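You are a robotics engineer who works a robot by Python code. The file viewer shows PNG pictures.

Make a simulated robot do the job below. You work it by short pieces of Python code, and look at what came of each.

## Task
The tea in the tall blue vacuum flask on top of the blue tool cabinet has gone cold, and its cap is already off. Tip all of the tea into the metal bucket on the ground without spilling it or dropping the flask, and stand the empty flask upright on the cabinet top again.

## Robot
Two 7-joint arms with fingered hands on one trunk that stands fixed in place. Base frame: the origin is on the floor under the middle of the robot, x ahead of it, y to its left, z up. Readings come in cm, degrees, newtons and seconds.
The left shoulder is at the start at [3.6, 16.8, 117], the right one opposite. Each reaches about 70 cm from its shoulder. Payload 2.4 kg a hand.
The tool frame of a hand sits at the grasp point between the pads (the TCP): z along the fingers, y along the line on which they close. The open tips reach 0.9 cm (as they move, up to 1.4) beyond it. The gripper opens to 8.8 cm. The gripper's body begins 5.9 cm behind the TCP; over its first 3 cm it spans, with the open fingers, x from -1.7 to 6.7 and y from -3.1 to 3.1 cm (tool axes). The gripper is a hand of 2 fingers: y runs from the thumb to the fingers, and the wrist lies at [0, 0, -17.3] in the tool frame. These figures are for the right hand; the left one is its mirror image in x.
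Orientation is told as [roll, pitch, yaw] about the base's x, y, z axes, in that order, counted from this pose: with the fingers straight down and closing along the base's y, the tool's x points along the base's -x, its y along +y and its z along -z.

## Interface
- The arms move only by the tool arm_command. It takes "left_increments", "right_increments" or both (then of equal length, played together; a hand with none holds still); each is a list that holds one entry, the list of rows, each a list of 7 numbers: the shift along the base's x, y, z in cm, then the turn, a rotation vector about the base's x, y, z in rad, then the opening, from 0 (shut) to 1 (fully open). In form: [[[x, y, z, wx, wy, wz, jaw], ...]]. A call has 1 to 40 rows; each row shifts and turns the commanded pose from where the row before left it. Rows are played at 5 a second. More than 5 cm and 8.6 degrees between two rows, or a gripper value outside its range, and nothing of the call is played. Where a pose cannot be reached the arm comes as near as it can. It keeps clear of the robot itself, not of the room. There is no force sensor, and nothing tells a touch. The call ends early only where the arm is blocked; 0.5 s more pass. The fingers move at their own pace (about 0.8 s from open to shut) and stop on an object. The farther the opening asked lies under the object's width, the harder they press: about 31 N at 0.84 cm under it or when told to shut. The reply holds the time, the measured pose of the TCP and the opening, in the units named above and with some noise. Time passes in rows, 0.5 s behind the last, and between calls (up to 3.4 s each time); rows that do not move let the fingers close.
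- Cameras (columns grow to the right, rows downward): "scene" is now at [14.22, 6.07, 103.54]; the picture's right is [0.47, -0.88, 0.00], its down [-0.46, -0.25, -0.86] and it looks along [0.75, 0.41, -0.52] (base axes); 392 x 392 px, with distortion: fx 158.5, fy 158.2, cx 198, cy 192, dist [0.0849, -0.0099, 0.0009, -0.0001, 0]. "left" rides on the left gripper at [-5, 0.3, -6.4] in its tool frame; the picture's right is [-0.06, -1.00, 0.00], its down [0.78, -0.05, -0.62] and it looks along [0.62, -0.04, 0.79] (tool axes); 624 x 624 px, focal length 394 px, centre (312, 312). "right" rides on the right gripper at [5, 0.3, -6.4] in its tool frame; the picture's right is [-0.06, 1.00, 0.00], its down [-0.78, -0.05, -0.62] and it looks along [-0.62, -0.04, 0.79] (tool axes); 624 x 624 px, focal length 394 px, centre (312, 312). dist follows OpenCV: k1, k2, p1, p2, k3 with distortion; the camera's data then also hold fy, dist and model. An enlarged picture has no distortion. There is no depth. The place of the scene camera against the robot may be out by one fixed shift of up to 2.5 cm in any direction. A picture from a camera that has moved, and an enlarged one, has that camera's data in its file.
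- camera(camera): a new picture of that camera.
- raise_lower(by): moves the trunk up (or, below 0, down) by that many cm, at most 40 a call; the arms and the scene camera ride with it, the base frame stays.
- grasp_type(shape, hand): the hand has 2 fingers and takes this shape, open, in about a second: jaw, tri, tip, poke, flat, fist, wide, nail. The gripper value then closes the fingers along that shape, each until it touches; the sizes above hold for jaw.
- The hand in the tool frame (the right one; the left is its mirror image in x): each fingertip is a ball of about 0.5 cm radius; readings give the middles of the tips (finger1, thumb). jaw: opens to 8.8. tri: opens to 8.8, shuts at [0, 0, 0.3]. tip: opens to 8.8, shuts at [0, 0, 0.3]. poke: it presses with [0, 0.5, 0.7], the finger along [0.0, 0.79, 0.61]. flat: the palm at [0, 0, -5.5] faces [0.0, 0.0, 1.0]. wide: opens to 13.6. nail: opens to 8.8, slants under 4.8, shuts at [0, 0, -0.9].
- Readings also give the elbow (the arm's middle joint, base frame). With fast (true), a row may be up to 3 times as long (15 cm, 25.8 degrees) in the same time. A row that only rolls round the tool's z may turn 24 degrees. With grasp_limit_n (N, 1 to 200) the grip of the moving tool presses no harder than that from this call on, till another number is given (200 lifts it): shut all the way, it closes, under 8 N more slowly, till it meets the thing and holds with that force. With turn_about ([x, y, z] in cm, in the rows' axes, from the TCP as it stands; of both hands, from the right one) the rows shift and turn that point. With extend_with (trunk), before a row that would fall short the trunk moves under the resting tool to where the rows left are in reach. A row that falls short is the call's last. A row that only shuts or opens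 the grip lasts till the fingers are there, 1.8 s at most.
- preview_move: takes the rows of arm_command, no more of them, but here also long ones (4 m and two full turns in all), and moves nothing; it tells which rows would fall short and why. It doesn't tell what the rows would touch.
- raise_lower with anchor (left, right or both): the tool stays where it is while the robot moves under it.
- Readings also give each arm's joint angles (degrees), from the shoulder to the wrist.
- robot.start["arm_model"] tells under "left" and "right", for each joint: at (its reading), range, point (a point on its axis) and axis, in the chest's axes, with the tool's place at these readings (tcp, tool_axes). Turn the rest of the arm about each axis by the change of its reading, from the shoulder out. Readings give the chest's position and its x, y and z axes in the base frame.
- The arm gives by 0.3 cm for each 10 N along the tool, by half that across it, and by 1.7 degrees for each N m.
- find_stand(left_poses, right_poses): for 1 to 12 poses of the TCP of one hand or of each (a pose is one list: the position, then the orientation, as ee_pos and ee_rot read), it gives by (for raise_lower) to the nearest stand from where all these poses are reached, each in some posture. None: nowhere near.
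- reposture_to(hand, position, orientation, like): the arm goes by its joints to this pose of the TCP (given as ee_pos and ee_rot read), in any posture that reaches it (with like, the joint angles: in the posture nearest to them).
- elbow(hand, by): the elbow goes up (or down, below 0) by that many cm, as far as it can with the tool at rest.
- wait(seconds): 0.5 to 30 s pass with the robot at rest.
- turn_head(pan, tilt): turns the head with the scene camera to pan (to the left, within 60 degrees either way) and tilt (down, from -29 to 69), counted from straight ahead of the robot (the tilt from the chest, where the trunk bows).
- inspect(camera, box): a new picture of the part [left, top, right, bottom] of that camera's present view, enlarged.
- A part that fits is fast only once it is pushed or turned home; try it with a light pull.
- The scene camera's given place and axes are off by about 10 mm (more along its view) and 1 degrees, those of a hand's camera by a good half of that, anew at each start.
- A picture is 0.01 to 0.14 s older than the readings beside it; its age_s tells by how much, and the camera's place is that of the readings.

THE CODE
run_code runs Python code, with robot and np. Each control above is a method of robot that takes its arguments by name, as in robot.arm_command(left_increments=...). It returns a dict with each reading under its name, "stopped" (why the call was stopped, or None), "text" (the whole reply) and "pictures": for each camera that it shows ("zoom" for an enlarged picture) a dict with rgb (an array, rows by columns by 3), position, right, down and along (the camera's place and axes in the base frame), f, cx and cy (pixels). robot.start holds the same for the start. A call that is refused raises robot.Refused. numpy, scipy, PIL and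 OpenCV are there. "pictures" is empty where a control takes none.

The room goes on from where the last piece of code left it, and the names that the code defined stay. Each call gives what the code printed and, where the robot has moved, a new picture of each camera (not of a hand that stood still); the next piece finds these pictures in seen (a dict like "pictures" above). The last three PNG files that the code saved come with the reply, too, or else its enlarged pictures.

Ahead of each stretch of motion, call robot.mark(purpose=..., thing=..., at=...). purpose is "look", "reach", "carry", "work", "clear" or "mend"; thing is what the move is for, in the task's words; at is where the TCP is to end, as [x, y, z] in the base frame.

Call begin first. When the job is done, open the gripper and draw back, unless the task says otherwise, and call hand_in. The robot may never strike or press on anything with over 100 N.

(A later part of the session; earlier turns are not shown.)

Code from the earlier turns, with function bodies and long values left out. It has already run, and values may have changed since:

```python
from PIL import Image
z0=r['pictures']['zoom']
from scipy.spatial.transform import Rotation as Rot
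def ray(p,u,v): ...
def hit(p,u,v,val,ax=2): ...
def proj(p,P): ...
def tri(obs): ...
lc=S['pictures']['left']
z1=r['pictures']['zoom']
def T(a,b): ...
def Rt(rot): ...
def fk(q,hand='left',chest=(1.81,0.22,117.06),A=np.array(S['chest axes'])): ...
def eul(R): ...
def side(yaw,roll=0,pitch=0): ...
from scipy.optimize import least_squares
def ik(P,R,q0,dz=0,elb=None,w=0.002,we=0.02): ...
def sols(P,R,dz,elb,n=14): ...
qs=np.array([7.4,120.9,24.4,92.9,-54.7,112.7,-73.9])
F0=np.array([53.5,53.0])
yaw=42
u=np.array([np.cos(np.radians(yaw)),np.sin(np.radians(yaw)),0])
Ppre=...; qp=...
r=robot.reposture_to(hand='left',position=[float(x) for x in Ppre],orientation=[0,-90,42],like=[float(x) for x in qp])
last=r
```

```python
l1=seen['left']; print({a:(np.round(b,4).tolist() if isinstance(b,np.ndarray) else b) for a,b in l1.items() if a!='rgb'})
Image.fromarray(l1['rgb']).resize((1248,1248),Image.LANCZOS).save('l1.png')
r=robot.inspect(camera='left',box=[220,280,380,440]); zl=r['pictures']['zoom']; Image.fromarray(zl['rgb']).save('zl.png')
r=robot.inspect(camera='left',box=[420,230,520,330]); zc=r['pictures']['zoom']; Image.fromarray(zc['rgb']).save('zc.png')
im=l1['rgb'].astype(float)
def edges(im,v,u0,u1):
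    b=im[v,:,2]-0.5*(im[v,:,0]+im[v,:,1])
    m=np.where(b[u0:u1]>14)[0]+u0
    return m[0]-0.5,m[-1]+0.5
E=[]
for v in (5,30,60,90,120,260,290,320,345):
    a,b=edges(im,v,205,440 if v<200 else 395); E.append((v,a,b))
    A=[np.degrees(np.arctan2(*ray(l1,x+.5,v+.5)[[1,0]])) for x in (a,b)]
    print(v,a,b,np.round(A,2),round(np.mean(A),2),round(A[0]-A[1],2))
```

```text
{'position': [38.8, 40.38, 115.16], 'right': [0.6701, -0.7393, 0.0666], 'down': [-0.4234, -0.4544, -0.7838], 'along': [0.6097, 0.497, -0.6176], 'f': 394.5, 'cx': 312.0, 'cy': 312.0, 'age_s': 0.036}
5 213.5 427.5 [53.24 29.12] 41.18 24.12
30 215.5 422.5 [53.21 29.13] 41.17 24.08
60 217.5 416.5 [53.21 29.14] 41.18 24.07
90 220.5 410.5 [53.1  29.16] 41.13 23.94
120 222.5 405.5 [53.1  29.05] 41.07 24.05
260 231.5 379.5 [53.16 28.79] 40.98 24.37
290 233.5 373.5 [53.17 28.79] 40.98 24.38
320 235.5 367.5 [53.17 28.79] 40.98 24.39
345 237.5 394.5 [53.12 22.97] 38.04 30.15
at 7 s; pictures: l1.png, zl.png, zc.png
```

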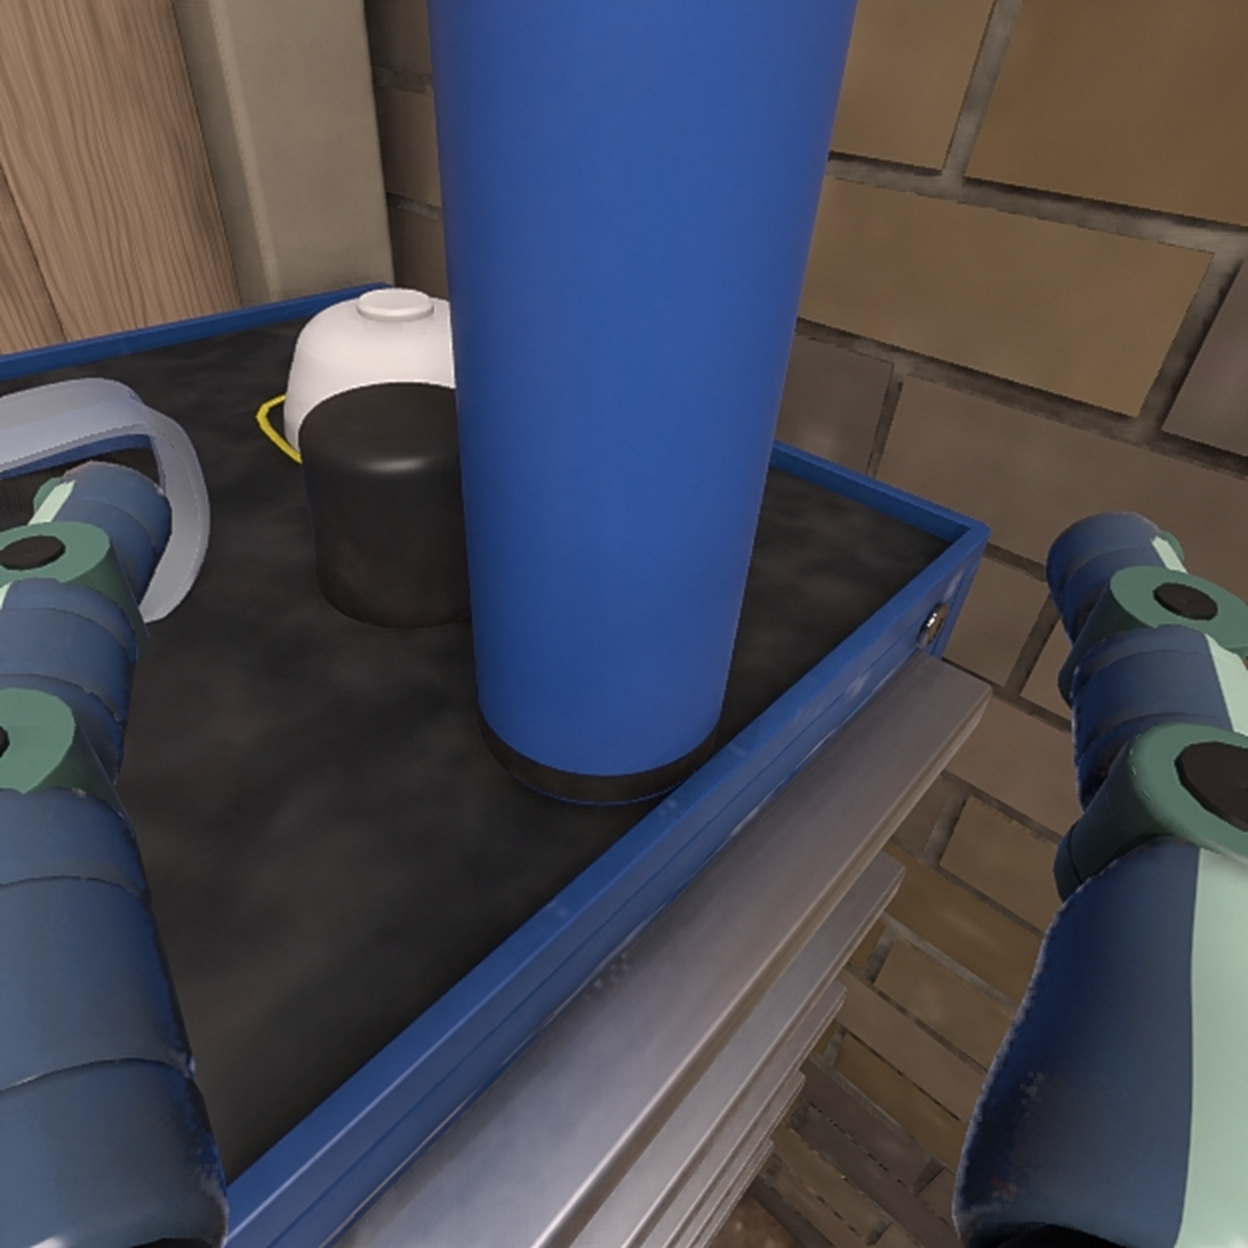

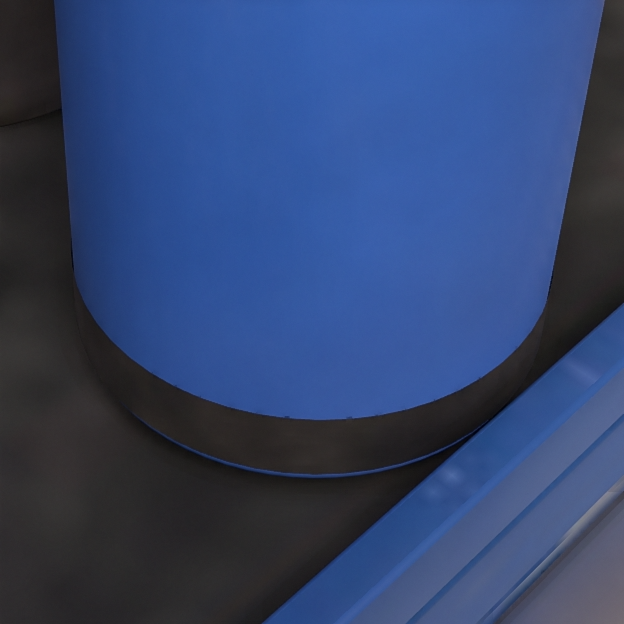

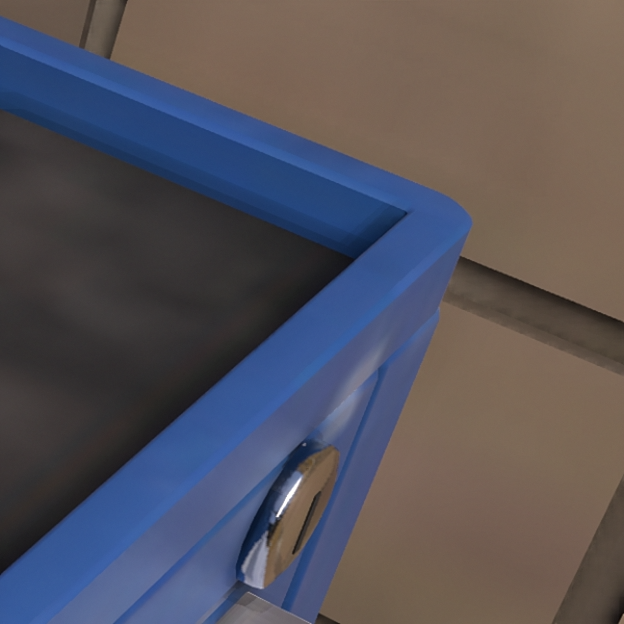

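```python
def pose(r,h='left'): return np.array(r[h+'_ee_pos']),Rt(r[h+'_ee_rot'])
P,R=pose(last)
for t in last['left_fingertips']: print('tip nominal px',proj(l1,P+R@np.array(t))*2)
d=ray(l1,301.5,402); o=l1['position']; print('base front',o+d*14.23/np.hypot(*d[:2]))
print('corner',tri([(zc,462,222),(z1,1125/3,957/3)]),tri([(zc,462,222),(z0,1016/3,762/3)]))
print('rim line',[hit(l1,*q,97.5) for q in ((494,265),(120,620))],hit(lc,190,297,97.5),hit(lc,146,2,97.5))
def rows_to(P0,R0,way,jaw=1):
    out=[]
    for P1,R1 in way:
        out.append([float(x) for x in np.array(P1)-P0]+[float(x) for x in Rot.from_matrix(R1@R0.T).as_rotvec()]+[jaw]); P0,R0=np.array(P1,float),R1
    return out
way=[([52.7,52.5,108],side(42)),([52.7,52.5,112],side(42)),([46,22,110],side(0)),([48,15,83],side(0)),([48,17,75],side(0,90)),([48,8,83],side(0,160))]
print(robot.preview_move(left_increments=[rows_to(P,R,way)])['text'])
Image.fromarray(l1['rgb'][200:420,0:160]).resize((640,880),Image.LANCZOS).save('fa.png')
Image.fromarray(l1['rgb'][200:420,464:624]).resize((640,880),Image.LANCZOS).save('fb.png')
```

```text
tip nominal px [[171.45 582.68]]
tip nominal px [[1086.48  632.16]]
base front [49.73 49.49 97.55]
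corner (array([75.22, 47.68, 97.4 ]), [np.float64(0.8836997871957454), np.float64(0.8836997871957709)]) (array([74.06, 47.44, 97.86]), [np.float64(0.7915624130141685), np.float64(0.7915624130141643)])
rim line [array([73.49, 47.9 , 97.5 ]), array([38.14, 47.41, 97.5 ])] [ 6.62 47.63 97.5 ] [31.82 47.4  97.5 ]
left hand would fall short: row 3, 4, 5, 6 (row 3: joint 2, 3 at its end (1 is at the shoulder); short by 2.4 cm and 3.0 degrees; another posture of the arm reaches the last pose; with extend_with the robot looks for a place from which the rows are in reach)
left fingertips at the last pose, as now bent (base frame): [[48.3, 3.3, 84.6], [48.3, 12.6, 81.2]]
at 7 s; pictures: scene, fa.png, fb.png
```

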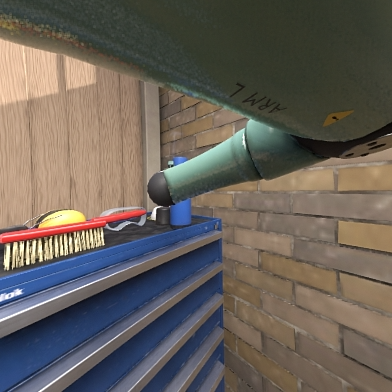

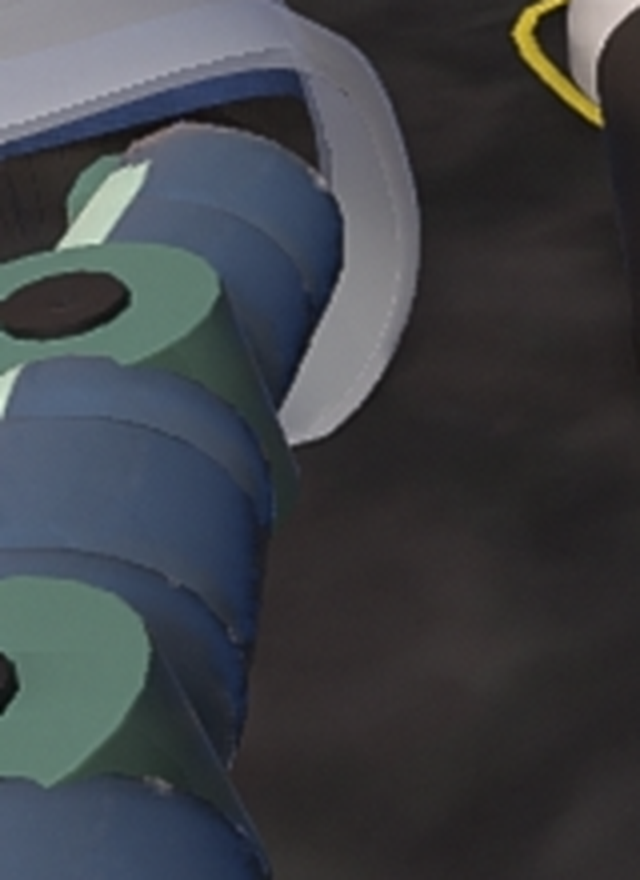

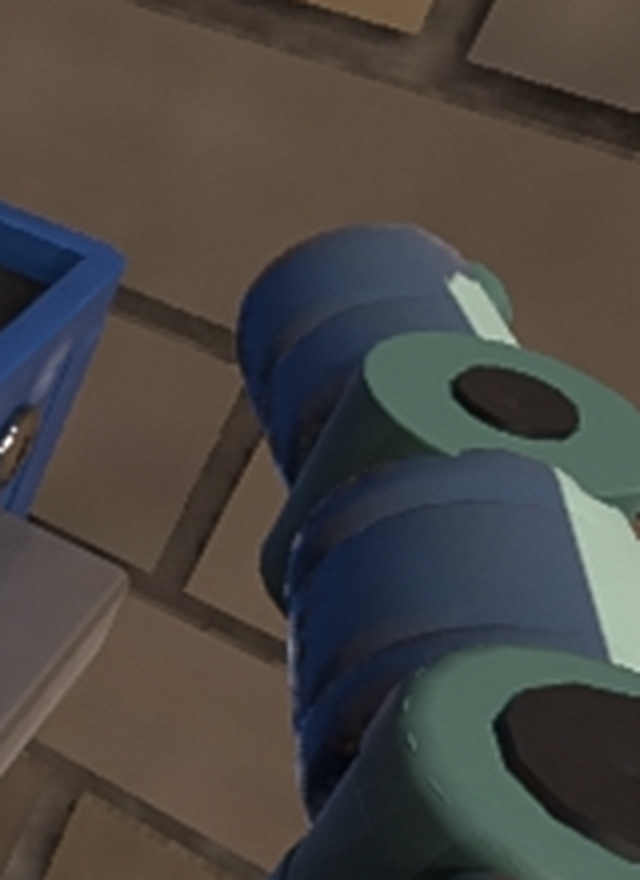

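```python
robot.mark(purpose='reach',thing='tall blue vacuum flask',at=[53,52.5,108])
r=robot.elbow(hand='left',by=-23.5)
print(r['text']); last=r
```

```text
time: 7.9
left_ee_pos: [43.84, 44.39, 110.07]
left_ee_rot: [-80.6, -89.7, 122.8]
left_gripper_width: 8.84
left_shape: jaw
left_fingertips: [[-0.04, 4.83, 0.34], [-0.03, -4.98, 0.3]]
left_joint angles: [95.0, -23.5, 106.1, 116.7, 17.3, -53.0, -17.9]
left_elbow: [29.44, 8.43, 116.58]
left hand out of reach, approached as far as the arm can: row 1
right_ee_pos: [35.58, 3.56, 131.8]
right_ee_rot: [-0.2, 0.1, 0.0]
right_gripper_width: 8.8
right_shape: jaw
right_fingertips: [[0.02, 4.92, 0.41], [-0.08, -4.95, 0.28]]
right_joint angles: [141.7, -0.5, -95.1, 49.5, 132.3, -115.6, -32.3]
right_elbow: [21.9, -13.85, 136.79]
trunk travel left (down, up): [-40.0, 45.0]
chest position: [2.02, 0.03, 116.94]
chest axes: [[0.9977, 0.0, -0.0678], [0.0, 1.0, -0.0006], [0.0678, 0.0006, 0.9977]]
head pan, tilt: [40.2, 0.0]
at 8 s; pictures: scene
```

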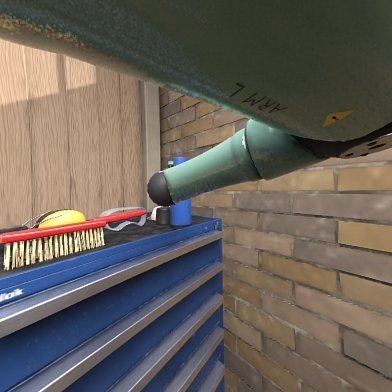

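```python
def swivel(P,R,q0,dz=0,step=10,n=14,free=True):
    q=np.array(q0,float); out=[]
    def f(q,target,q1):
        p,Rr,pts=fk(q,chest=(2.0,0.03,116.94+dz))
        return np.concatenate([p-P,30*Rot.from_matrix(Rr@R.T).as_rotvec(),0.02*(pts[3]-target) if target is not None else [0,0,0],1e-4*(q-q1)])
    q=least_squares(f,q,args=(None,q.copy())).x
    for i in range(n):
        p,Rr,pts=fk(q,chest=(2.0,0.03,116.94+dz)); out.append((q.copy(),pts[3]))
        ax=pts[5]-pts[1]; ax/=np.linalg.norm(ax)
        tg=pts[1]+Rot.from_rotvec(ax*np.radians(step)).apply(pts[3]-pts[1])
        q=least_squares(f,q,args=(tg,q.copy())).x
    return out
F0=np.array([52.7,52.15])
for back in (11.8,6,0):
    print(back)
    for q,e in swivel(np.array([*F0,108.5])-u*back,side(42),last['left_joint angles'],step=12,n=11): print('  ',q.round(0),e.round(1))
```

```text
11.8
   [ 92. -23. 107. 114.  21. -53. -19.] [ 29.6   8.6 115.4]
   [ 82. -25.  96. 114.  18. -49.  -7.] [ 28.8   7.8 111.3]
   [ 71. -25.  84. 114.  15. -46.   7.] [ 27.6   7.8 107.2]
   [ 61. -23.  73. 114.  11. -44.  21.] [ 25.9   8.6 103.4]
   [ 51. -19.  62. 114.   6. -42.  36.] [ 24.   10.1 100. ]
   [ 43. -14.  53. 114.   0. -42.  52.] [21.8 12.3 97. ]
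   [ 35.  -7.  44. 114.  -6. -42.  68.] [19.5 15.1 94.8]
   [ 29.   0.  37. 114. -11. -44.  83.] [17.2 18.3 93.3]
   [ 23.   8.  30. 114. -15. -46.  97.] [14.9 21.8 92.6]
   [ 19.  17.  24. 114. -18. -49. 111.] [12.8 25.5 92.8]
   [ 15.  26.  19. 114. -20. -52. 124.] [10.9 29.2 93.9]
6
   [ 91. -14. 105.  98.  20. -45. -21.] [ 30.6  12.8 115.1]
   [ 83. -15.  94.  98.  18. -42.  -9.] [ 30.   12.2 111.5]
   [ 74. -15.  84.  98.  15. -39.   5.] [ 29.   12.3 107.9]
   [ 65. -13.  73.  98.  11. -37.  20.] [ 27.7  13.  104.6]
   [ 57. -10.  63.  98.   6. -36.  36.] [ 26.   14.3 101.5]
   [ 49.  -6.  54.  98.   0. -35.  52.] [24.1 16.2 98.9]
   [ 42.   0.  46.  98.  -5. -36.  68.] [22.1 18.6 97. ]
   [ 37.   7.  38.  98. -10. -37.  83.] [20.  21.4 95.7]
   [ 32.  14.  30.  98. -15. -39.  98.] [18.  24.4 95.1]
   [ 28.  22.  23.  98. -18. -42. 112.] [16.  27.6 95.2]
   [ 24.  30.  16.  98. -20. -45. 125.] [14.3 30.7 96.2]
0
   [ 90.  -3. 103.  77.  21. -35. -24.] [ 30.7  17.9 114.4]
   [ 83.  -4.  93.  77.  19. -32. -11.] [ 30.3  17.5 111.6]
   [ 76.  -4.  83.  77.  16. -30.   3.] [ 29.6  17.6 108.7]
   [ 69.  -2.  73.  77.  12. -28.  18.] [ 28.6  18.2 106.1]
   [ 62.   1.  63.  77.   6. -27.  35.] [ 27.3  19.3 103.7]
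   [ 56.   4.  54.  77.   0. -26.  52.] [ 25.8  20.9 101.7]
   [ 50.   9.  45.  77.  -6. -27.  70.] [ 24.2  22.8 100.1]
   [ 46.  14.  36.  77. -12. -28.  86.] [22.6 24.9 99.1]
   [ 42.  21.  28.  77. -16. -30. 102.] [20.9 27.3 98.7]
   [ 38.  27.  19.  77. -19. -32. 116.] [19.3 29.8 98.9]
   [ 36.  34.  11.  77. -21. -35. 129.] [17.9 32.2 99.7]
at 8 s; pictures: none, as the robot has not moved
```

```python
def smooth(s): return s*s*(3-2*s)
def interp(P0,R0,P1,R1,n,ease=True):
    rv=Rot.from_matrix(R1@R0.T).as_rotvec(); out=[]
    for i in range(1,n+1):
        s=smooth(i/n) if ease else i/n
        out.append((np.array(P0)+(np.array(P1)-P0)*s,Rot.from_rotvec(rv*s).as_matrix()@R0))
    return out
def show(r):
    for k in ('stopped','time','left_ee_pos','left_ee_rot','left_gripper_width','left_fingertips','left_joint angles','left_elbow','chest position'): print(k,r.get(k))
    P,R=pose(r); print('axis up',np.round(-R[:,0],3).tolist(),'tool z',np.round(R[:,2],3).tolist())
    for l in r['text'].split('\n'):
        if 'short' in l or 'reach' in l or 'block' in l or 'touch' in l: print('!!',l)
Pc,Rc=Ppre.copy(),side(42)   # commanded pose
P1=np.array([*F0,108.3])-u*6.3
rows=rows_to(Pc,Rc,interp(Pc,Rc,P1,side(42),5))
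print(robot.preview_move(left_increments=[rows])['text'])
robot.mark(purpose='reach',thing='tall blue vacuum flask',at=[53,52.5,108.3])
r=robot.arm_command(left_increments=[rows]); show(r); Pc=P1
r=robot.elbow(hand='left',by=-19.5); show(r); last=r
```

```text
every row is in reach
left fingertips at the last pose, as now bent (base frame): [[45.0, 51.8, 108.3], [51.6, 44.4, 108.3]]
stopped None
time 9.2
left_ee_pos [48.12, 48.08, 108.28]
left_ee_rot [-70.6, -89.7, 112.6]
left_gripper_width 8.84
left_fingertips [[-0.04, 4.83, 0.34], [-0.03, -4.98, 0.3]]
left_joint angles [91.1, -14.9, 104.4, 99.8, 19.8, -45.6, -20.1]
left_elbow [30.17, 12.3, 114.75]
chest position [2.04, 0.06, 116.94]
axis up [-0.002, 0.005, 1.0] tool z [0.743, 0.669, -0.002]
stopped None
time 11.1
left_ee_pos [48.1, 48.05, 108.27]
left_ee_rot [-64.5, -89.8, 106.8]
left_gripper_width 8.84
left_fingertips [[-0.04, 4.83, 0.34], [-0.03, -4.98, 0.3]]
left_joint angles [37.0, 4.0, 39.6, 99.6, -9.6, -37.0, 80.0]
left_elbow [20.2, 20.63, 95.63]
chest position [2.05, 0.19, 117.04]
axis up [-0.001, 0.003, 1.0] tool z [0.74, 0.673, -0.002]
at 11 s; pictures: scene, left
```

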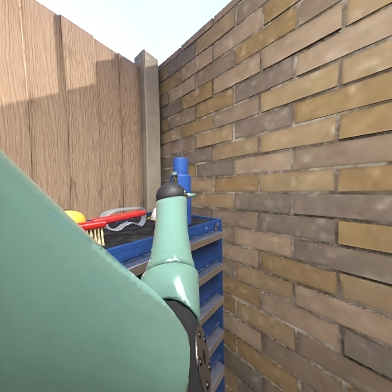

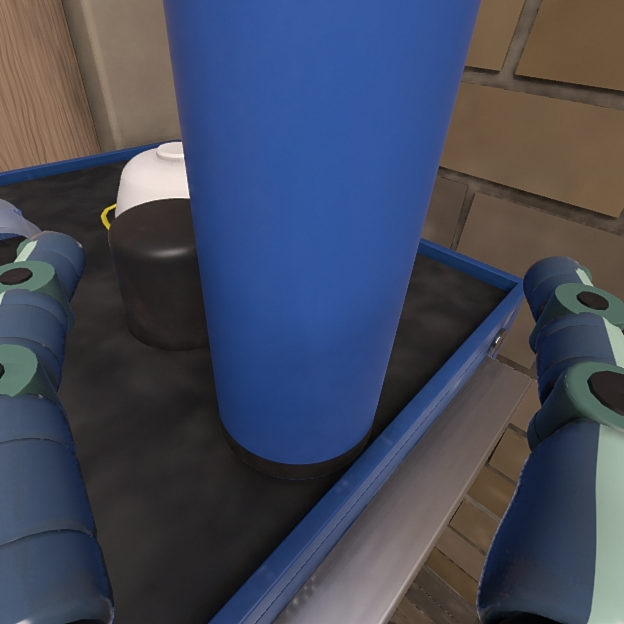

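```python
l2=seen['left']
def bearing(p,vs,u0,u1):
    im=p['rgb'].astype(float); out=[]
    for v in vs:
        a,b=edges(im,v,u0,u1)
        out.append([np.degrees(np.arctan2(*ray(p,x+.5,v+.5)[[1,0]])) for x in (a,b)])
    return np.array(out)
B2=bearing(l2,(5,30,60,90,120,180,210),150,500); print(B2)
B1=bearing(l1,(5,30,60,90,120),205,440)
def corr(p,R): return np.array(p['position'])+R@np.array([0.9,-0.26,0.2])
o1=corr(l1,side(42));o2=corr(l2,side(42))
A=[];b=[]
for o,B in ((o1,B1.mean(0)),(o2,B2[:5].mean(0))):
    for ang,s in zip(np.radians(B),(1,-1)):
        n=np.array([-np.sin(ang),np.cos(ang)])  # left normal
        A.append([n[0],n[1],s]); b.append(n@o[:2])
sol=np.linalg.lstsq(np.array(A),np.array(b),rcond=None); print(sol[0],sol[1])
for o,B in ((o1,B1.mean(0)),(o2,B2[:5].mean(0))):
    for rad in (3.65,3.75,3.85):
        d=rad/np.sin(np.radians(B[0]-B[1])/2); a=np.radians(B.mean()); print(rad,o[:2]+d*np.array([np.cos(a),np.sin(a)]))
P,R=pose(last); print(P)
way=[([52.9,52.4,108.3],side(42)),([52.9,52.4,112],side(42)),([48,40,112],side(30)),([46,22,110],side(0)),([48,15,83],side(0)),([48,17,75],side(0,90)),([48,8,83],side(0,160))]
print(robot.preview_move(left_increments=[rows_to(P,R,way)])['text'])
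```

```text
[[58.74 23.72]
 [58.67 23.67]
 [58.66 23.69]
 [58.66 23.71]
 [58.65 23.74]
 [58.63 23.67]
 [58.77 23.56]]
[52.72 52.16  3.76] [0.]
3.65 [52.31 51.85]
3.75 [52.68 52.16]
3.85 [53.04 52.48]
3.65 [52.47 51.9 ]
3.75 [52.73 52.12]
3.85 [52.98 52.34]
[ 48.1   48.05 108.27]
left hand would fall short: row 7 (row 7: the arm would meet the robot's body; short by 7.8 cm and 45.0 degrees; another posture of the arm reaches the last pose; with extend_with the robot looks for a place from which the rows are in reach)
left fingertips at the last pose, as now bent (base frame): [[48.2, 3.3, 84.7], [48.2, 12.6, 81.3]]
at 11 s; pictures: scene
```

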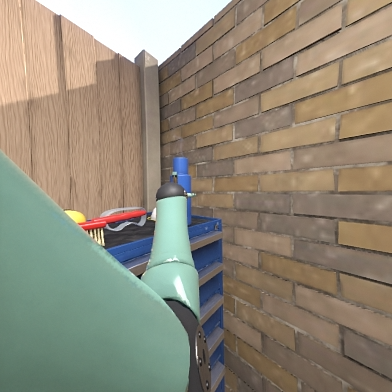

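```python
F0=np.array([52.72,52.16]); LIP=np.array([-13.7,-2.7,-0.4])
BC=np.array([49.9,1.5])
def pourpose(th,psi,aim,dz=0,zoff=0):
    R=side(psi,th)
    side_dir=np.array([-np.sin(np.radians(psi)),np.cos(np.radians(psi))])
    off=np.interp(th,[0,25,50,70,90,120,160],[11,6.5,4,3.5,3.5,3,3.5])
    zl=np.interp(th,[0,25,50,70,90,120,160],[57,53,46,39.5,34,31,30])+zoff
    L=np.array([*(aim+side_dir*off),zl+dz])
    return L-R@LIP,R
for psi in (10,0,-10,-20,-30):
  for ax in (47,50):
    way=[([52.9,52.4,108.3],side(42)),([52.9,52.4,112],side(42)),([48,40,112],side(30)),([48,22,110],side(psi))]+[pourpose(t,psi,np.array([ax,1.5]),40) for t in (0,25,50,70,90,105,120,135,150,160)]
    print(psi,ax,robot.preview_move(left_increments=[rows_to(P,R,way)])['text'].split('\n')[0][:150])
```

```text
10 47 left hand would fall short: row 5, 6, 7, 13 (row 5: the arm would meet the robot's body; short by 4.6 cm and 0.0 degrees; another posture of the arm r
10 50 left hand would fall short: row 5, 6, 7, 8, 13 (row 5: the arm would meet the robot's body; short by 4.5 cm and 0.0 degrees; another posture of the ar
0 47 left hand would fall short: row 12 (row 12: the arm would meet the robot's body; short by 2.4 cm and 12.0 degrees; another posture of the arm reaches 
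0 50 left hand would fall short: row 12 (row 12: the arm would meet the robot's body; short by 1.6 cm and 7.0 degrees; another posture of the arm reaches t
-10 47 every row is in reach
-10 50 every row is in reach
-20 47 every row is in reach
-20 50 left hand would fall short: row 8, 9, 10, 13, 14 (row 8: the arm is stretched; short by 2.1 cm and 18.0 degrees; another posture of the arm reaches th
-30 47 left hand would fall short: row 7, 8, 9, 10, 14 (row 7: the arm is stretched; short by 0.8 cm and 6.0 degrees; another posture of the arm reaches the 
-30 50 left hand would fall short: row 6, 7, 8, 9, 10, 11, 13, 14 (row 6: the arm is stretched; short by 0.7 cm and 6.0 degrees; another posture of the arm r
at 11 s; pictures: scene
```

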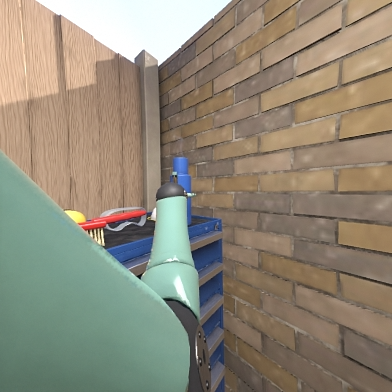

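```python
Pg=np.array([*F0,108.27])+u*0.45
P,R=pose(last)
rows=rows_to(P,side(42),interp(P,side(42),Pg,side(42),7))
rows+= [[0,0,0,0,0,0,1],[0,0,0,0,0,0,0.88],[0,0,0,0,0,0,0.8],[0,0,0,0,0,0,0.0]]
robot.mark(purpose='reach',thing='tall blue vacuum flask',at=[float(x) for x in Pg])
r=robot.arm_command(left_increments=[rows]); show(r); last=r; grasp_r=r
```

```text
stopped None
time 14.6
left_ee_pos [53.01, 52.32, 108.2]
left_ee_rot [-76.8, -89.9, 119.1]
left_gripper_width 6.91
left_fingertips [[-0.04, 3.92, 0.44], [0.04, -3.69, 0.34]]
left_joint angles [47.4, 11.8, 39.9, 77.0, -10.2, -27.1, 80.0]
left_elbow [23.19, 23.96, 99.75]
chest position [2.1, 0.2, 117.05]
axis up [-0.001, 0.002, 1.0] tool z [0.74, 0.673, -0.0]
at 15 s; pictures: scene, left
```

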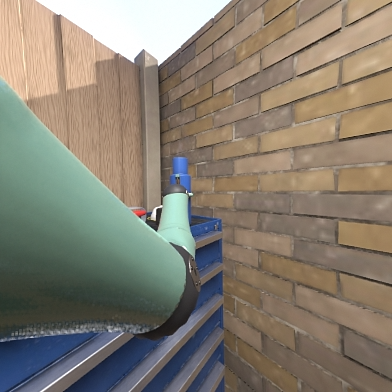

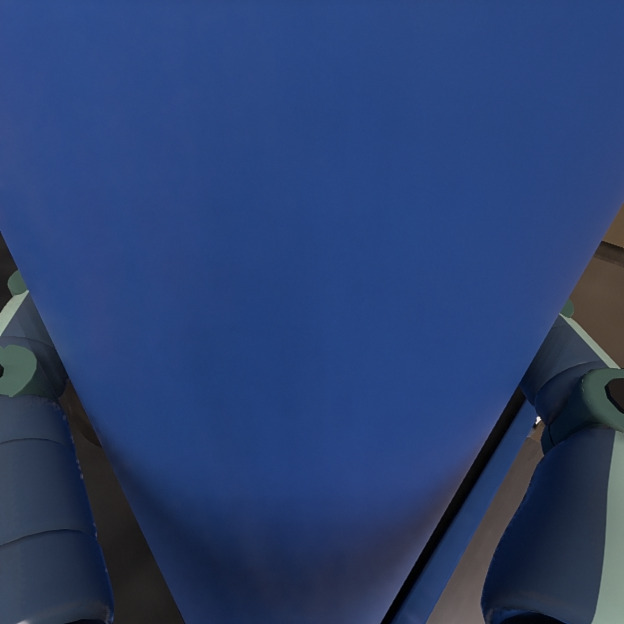

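```python
l3=seen['left']
def inhand(p,Rtool,Ptool,pts):
    o=Rtool.T@(corr(p,Rtool)-Ptool); out=[]
    for (uu,vv) in pts:
        d=Rtool.T@ray(p,uu,vv); out.append(np.degrees(np.arctan2(d[1],d[2])))
    return o,np.array(out)
P,R=pose(last)
o,a=inhand(l3,R,P,[(0,232),(28,290),(70,380),(186,622),(623,203),(560,314),(520,386),(383,622)]); print(o,a)
hw=np.radians(a[:4].mean()-a[4:].mean())/2; m=np.radians(a.mean()); d=3.76/np.sin(hw); print('centre y,z',o[1]+d*np.sin(m),o[2]+d*np.cos(m))
r=robot.inspect(camera='scene',box=[140,150,225,235]); z2=r['pictures']['zoom']; Image.fromarray(z2['rgb']).resize((1176,1176),Image.LANCZOS).save('z2.png')
```

```text
[-4.3   0.36 -6.19] [ 39.78  39.69  39.68  38.72 -40.41 -40.52 -40.74 -40.92]
centre y,z 0.30414313751366584 -0.34653241291659675
at 15 s; pictures: z2.png
```

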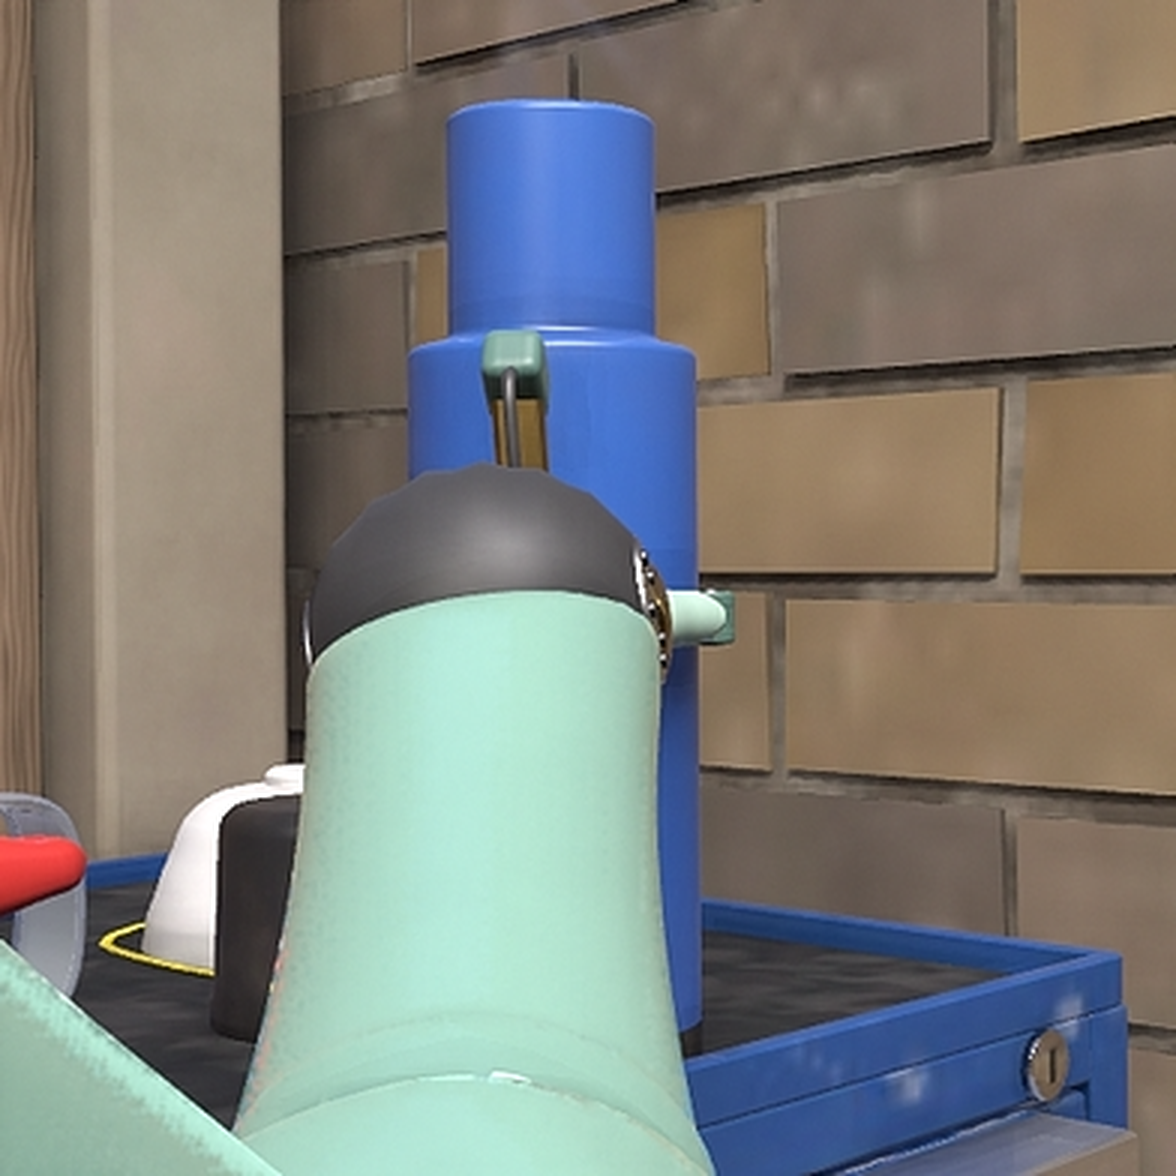

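```python
Pc=Pg.copy(); Rc=side(42)
P1=Pg+np.array([0,0,3.8])
rows=rows_to(Pc,Rc,interp(Pc,Rc,P1,Rc,6),jaw=0)
robot.mark(purpose='carry',thing='tall blue vacuum flask',at=[49,16,43])
r=robot.arm_command(left_increments=[rows]); show(r); last=r; Pc=P1
r=robot.inspect(camera='scene',box=[140,140,225,225]); z3=r['pictures']['zoom']; Image.fromarray(z3['rgb']).resize((1176,1176),Image.LANCZOS).save('z3.png')
print({a:b for a,b in z3.items() if a!='rgb'},{a:b for a,b in z2.items() if a!='rgb'})
```

```text
stopped None
time 16.9
left_ee_pos [52.96, 52.5, 112.1]
left_ee_rot [-90.2, -89.6, 132.5]
left_gripper_width 6.85
left_fingertips [[0.01, 3.96, 0.42], [0.0, -3.59, 0.41]]
left_joint angles [51.2, 12.3, 38.9, 80.1, -11.0, -33.2, 78.8]
left_elbow [24.14, 23.96, 100.94]
chest position [2.16, 0.24, 117.11]
axis up [-0.005, 0.005, 1.0] tool z [0.74, 0.673, 0.0]
{'position': array([ 13.43,   8.63, 110.53]), 'right': array([ 0.65, -0.76, -0.  ]), 'down': array([-0., -0., -1.]), 'along': array([ 0.76,  0.65, -0.  ]), 'f': 735.4, 'cx': 266.4, 'cy': 239.4, 'age_s': 0.03} {'position': array([ 13.36,   8.51, 110.56]), 'right': array([ 0.65, -0.76, -0.  ]), 'down': array([-0., -0., -1.]), 'along': array([ 0.76,  0.65, -0.  ]), 'f': 734.8, 'cx': 266.3, 'cy': 193.7, 'age_s': 0.037}
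at 17 s; pictures: scene, left, z3.png
```

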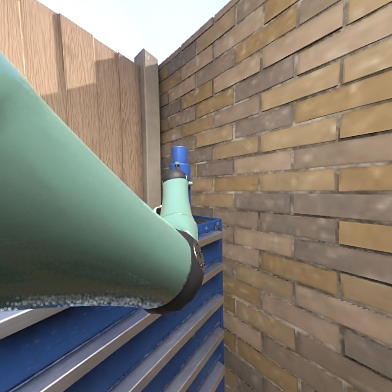

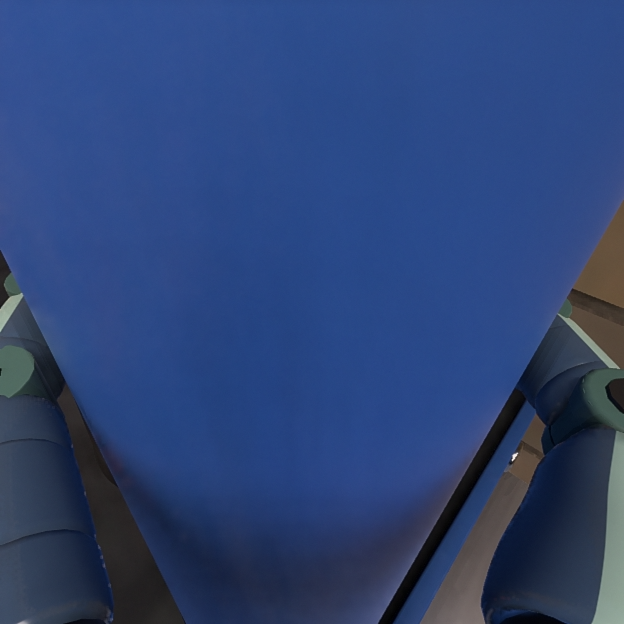

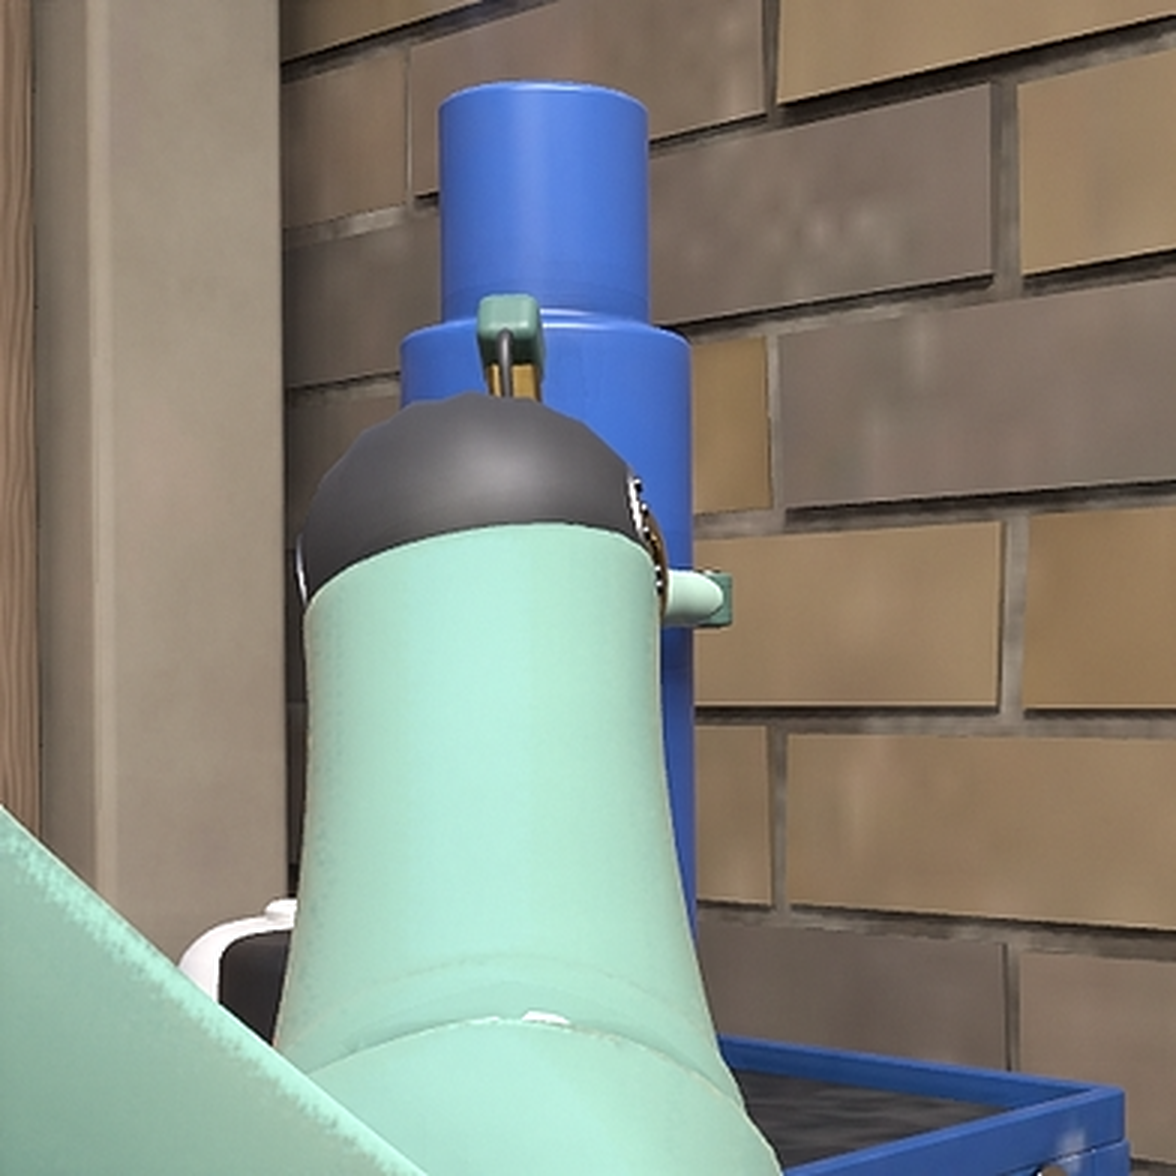

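```python
from scipy.interpolate import PchipInterpolator
PSI=-12
def curve(keys,n,ts=None):
    K=np.array(keys,float)
    if ts is None:
        ts=np.r_[0,np.cumsum(np.linalg.norm(np.diff(K[:,:3],axis=0),axis=1))]; ts/=ts[-1]
    f=PchipInterpolator(ts,K)
    return [(f(smooth(i/n))[:3],side(f(smooth(i/n))[3])) for i in range(1,n+1)]
way=curve([[*Pc,42],[52,41,111.8,26],[51.5,29,109,6],[51.5,17,104,PSI]],24)
rows=rows_to(Pc,Rc,way,jaw=0)
pv=robot.preview_move(left_increments=[rows])['text']; print(pv)
if pv.startswith('every'):
    robot.mark(purpose='carry',thing='tall blue vacuum flask',at=[51.5,16,44])
    r=robot.arm_command(left_increments=[rows]); show(r); last=r; Pc,Rc=way[-1]
```

```text
every row is in reach
left fingertips at the last pose, as now bent (base frame): [[52.6, 20.7, 104.0], [51.1, 13.3, 104.0]]
stopped None
time 22.5
left_ee_pos [51.37, 16.85, 104.04]
left_ee_rot [-46.4, -89.8, 34.4]
left_gripper_width 6.82
left_fingertips [[0.01, 3.96, 0.42], [0.0, -3.59, 0.41]]
left_joint angles [17.5, 0.0, 7.7, 113.3, 30.2, -41.7, 64.6]
left_elbow [12.79, 17.32, 91.43]
chest position [2.04, 0.08, 117.08]
axis up [0.003, 0.002, 1.0] tool z [0.978, -0.208, -0.002]
at 23 s; pictures: scene, left
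```

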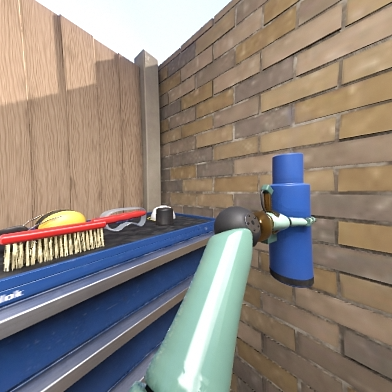

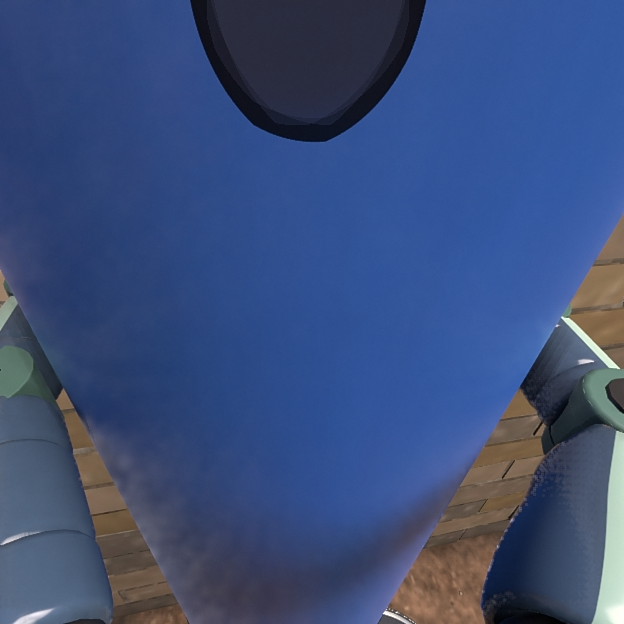

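```python
l4=seen['left']
def axis_from(p,R,P,La,Lb,Ra,Rb):
    o=R.T@(corr(p,R)-P)
    n1=np.cross(R.T@ray(p,*La),R.T@ray(p,*Lb)); n1/=np.linalg.norm(n1)
    n2=np.cross(R.T@ray(p,*Ra),R.T@ray(p,*Rb)); n2/=np.linalg.norm(n2)
    ax=np.cross(n1,n2); ax/=np.linalg.norm(ax); ax*=-np.sign(ax[0])
    if n1[2]<0:n1=-n1
    if n2[2]<0:n2=-n2
    c=np.linalg.solve(np.array([n1,n2,[1,0,0]]),[n1@o+3.76,n2@o+3.76,0])
    return np.degrees(np.arcsin(ax[1:])),c
P,R=pose(last)
print('now',axis_from(l4,R,P,(0,270),(188,622),(623,213),(380,622)))
Pq,Rq=pose(grasp_r)
print('at grasp',axis_from(l3,Rq,Pq,(0,232),(186,622),(623,203),(383,622)))
r=robot.inspect(camera='scene',box=[215,140,375,300]); z4=r['pictures']['zoom']; Image.fromarray(z4['rgb']).resize((1176,1176),Image.LANCZOS).save('z4.png')
Image.fromarray(np.hstack([l3['rgb'],l4['rgb']])).save('cmp.png')
```

```text
now (array([ 0.57, -1.12]), array([ 0.  ,  0.12, -0.43]))
at grasp (array([ 0.36, -0.15]), array([ 0.  ,  0.32, -0.35]))
at 23 s; pictures: z4.png, cmp.png
```

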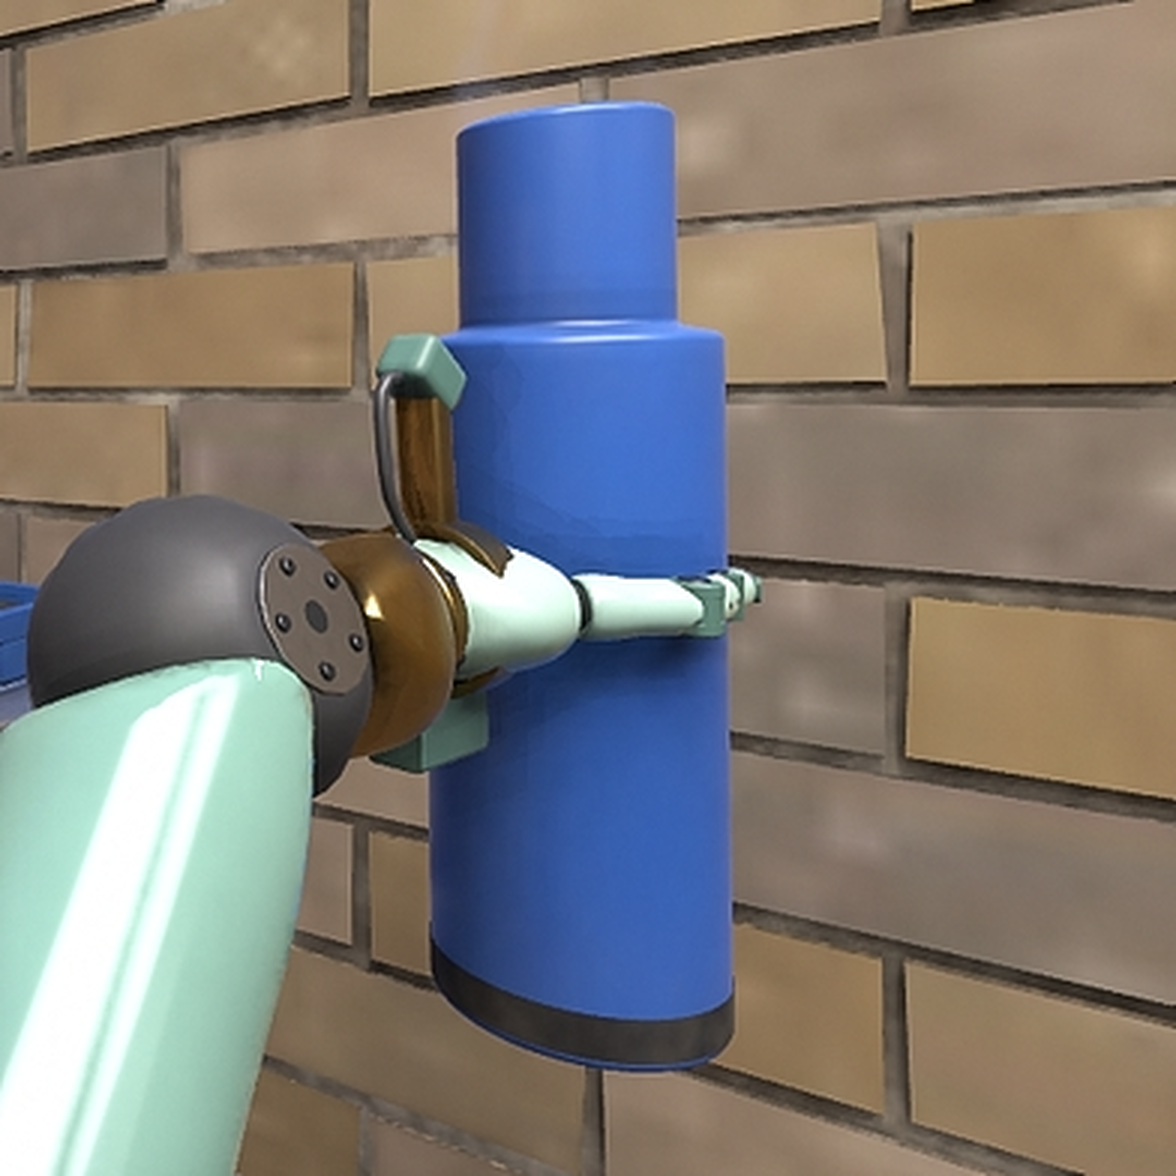

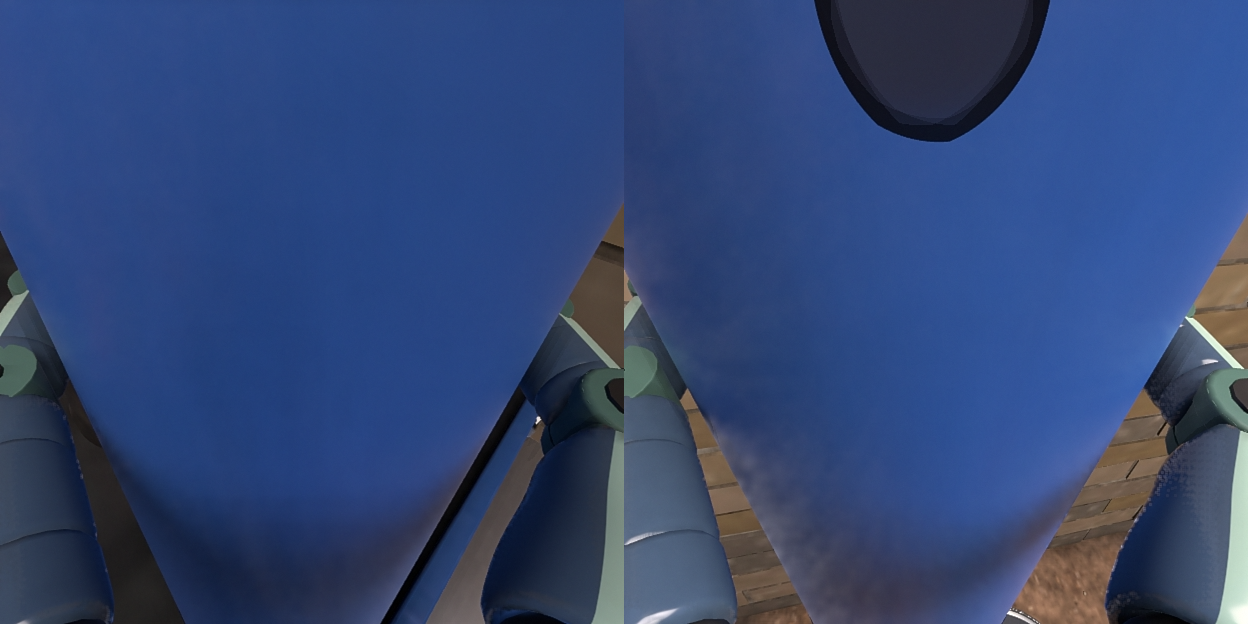

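```python
robot.mark(purpose='carry',thing='tall blue vacuum flask',at=[51.5,16,44])
r=robot.raise_lower(by=-40); show(r); print(r['chest axes'],r['right_ee_pos'],r['trunk travel left (down, up)'])
r=robot.turn_head(pan=3,tilt=36); show(r); print(r['head pan, tilt']); last=r
```

```text
stopped None
time 27.4
left_ee_pos [51.41, 16.77, 73.38]
left_ee_rot [-48.3, -89.8, 36.2]
left_gripper_width 6.81
left_fingertips [[0.01, 3.96, 0.42], [0.0, -3.59, 0.41]]
left_joint angles [20.9, -0.2, 8.7, 127.1, 29.7, -45.7, 67.4]
left_elbow [13.68, 17.17, 58.94]
chest position [7.36, 0.08, 86.37]
axis up [0.003, 0.002, 1.0] tool z [0.978, -0.21, -0.002]
!! left hand out of reach, approached as far as the arm can: row 1 (row 1: the arm would meet the robot's body; short by 9.3 cm and 0.0 degrees)
[[0.9578, -0.0002, -0.2873], [0.0, 1.0, -0.0008], [0.2873, 0.0008, 0.9578]] [35.76, 3.5, 100.98] [-9.3, 75.7]
stopped None
time 28.9
left_ee_pos [51.42, 16.77, 73.36]
left_ee_rot [-45.0, -89.8, 33.1]
left_gripper_width 6.81
left_fingertips [[0.01, 3.96, 0.42], [0.0, -3.59, 0.41]]
left_joint angles [20.9, -0.2, 8.7, 127.0, 29.7, -45.6, 67.4]
left_elbow [13.89, 17.02, 59.09]
chest position [7.36, 0.07, 86.37]
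axis up [0.003, 0.002, 1.0] tool z [0.979, -0.206, -0.002]
[3.0, 36.0]
at 29 s; pictures: scene, right, left
```

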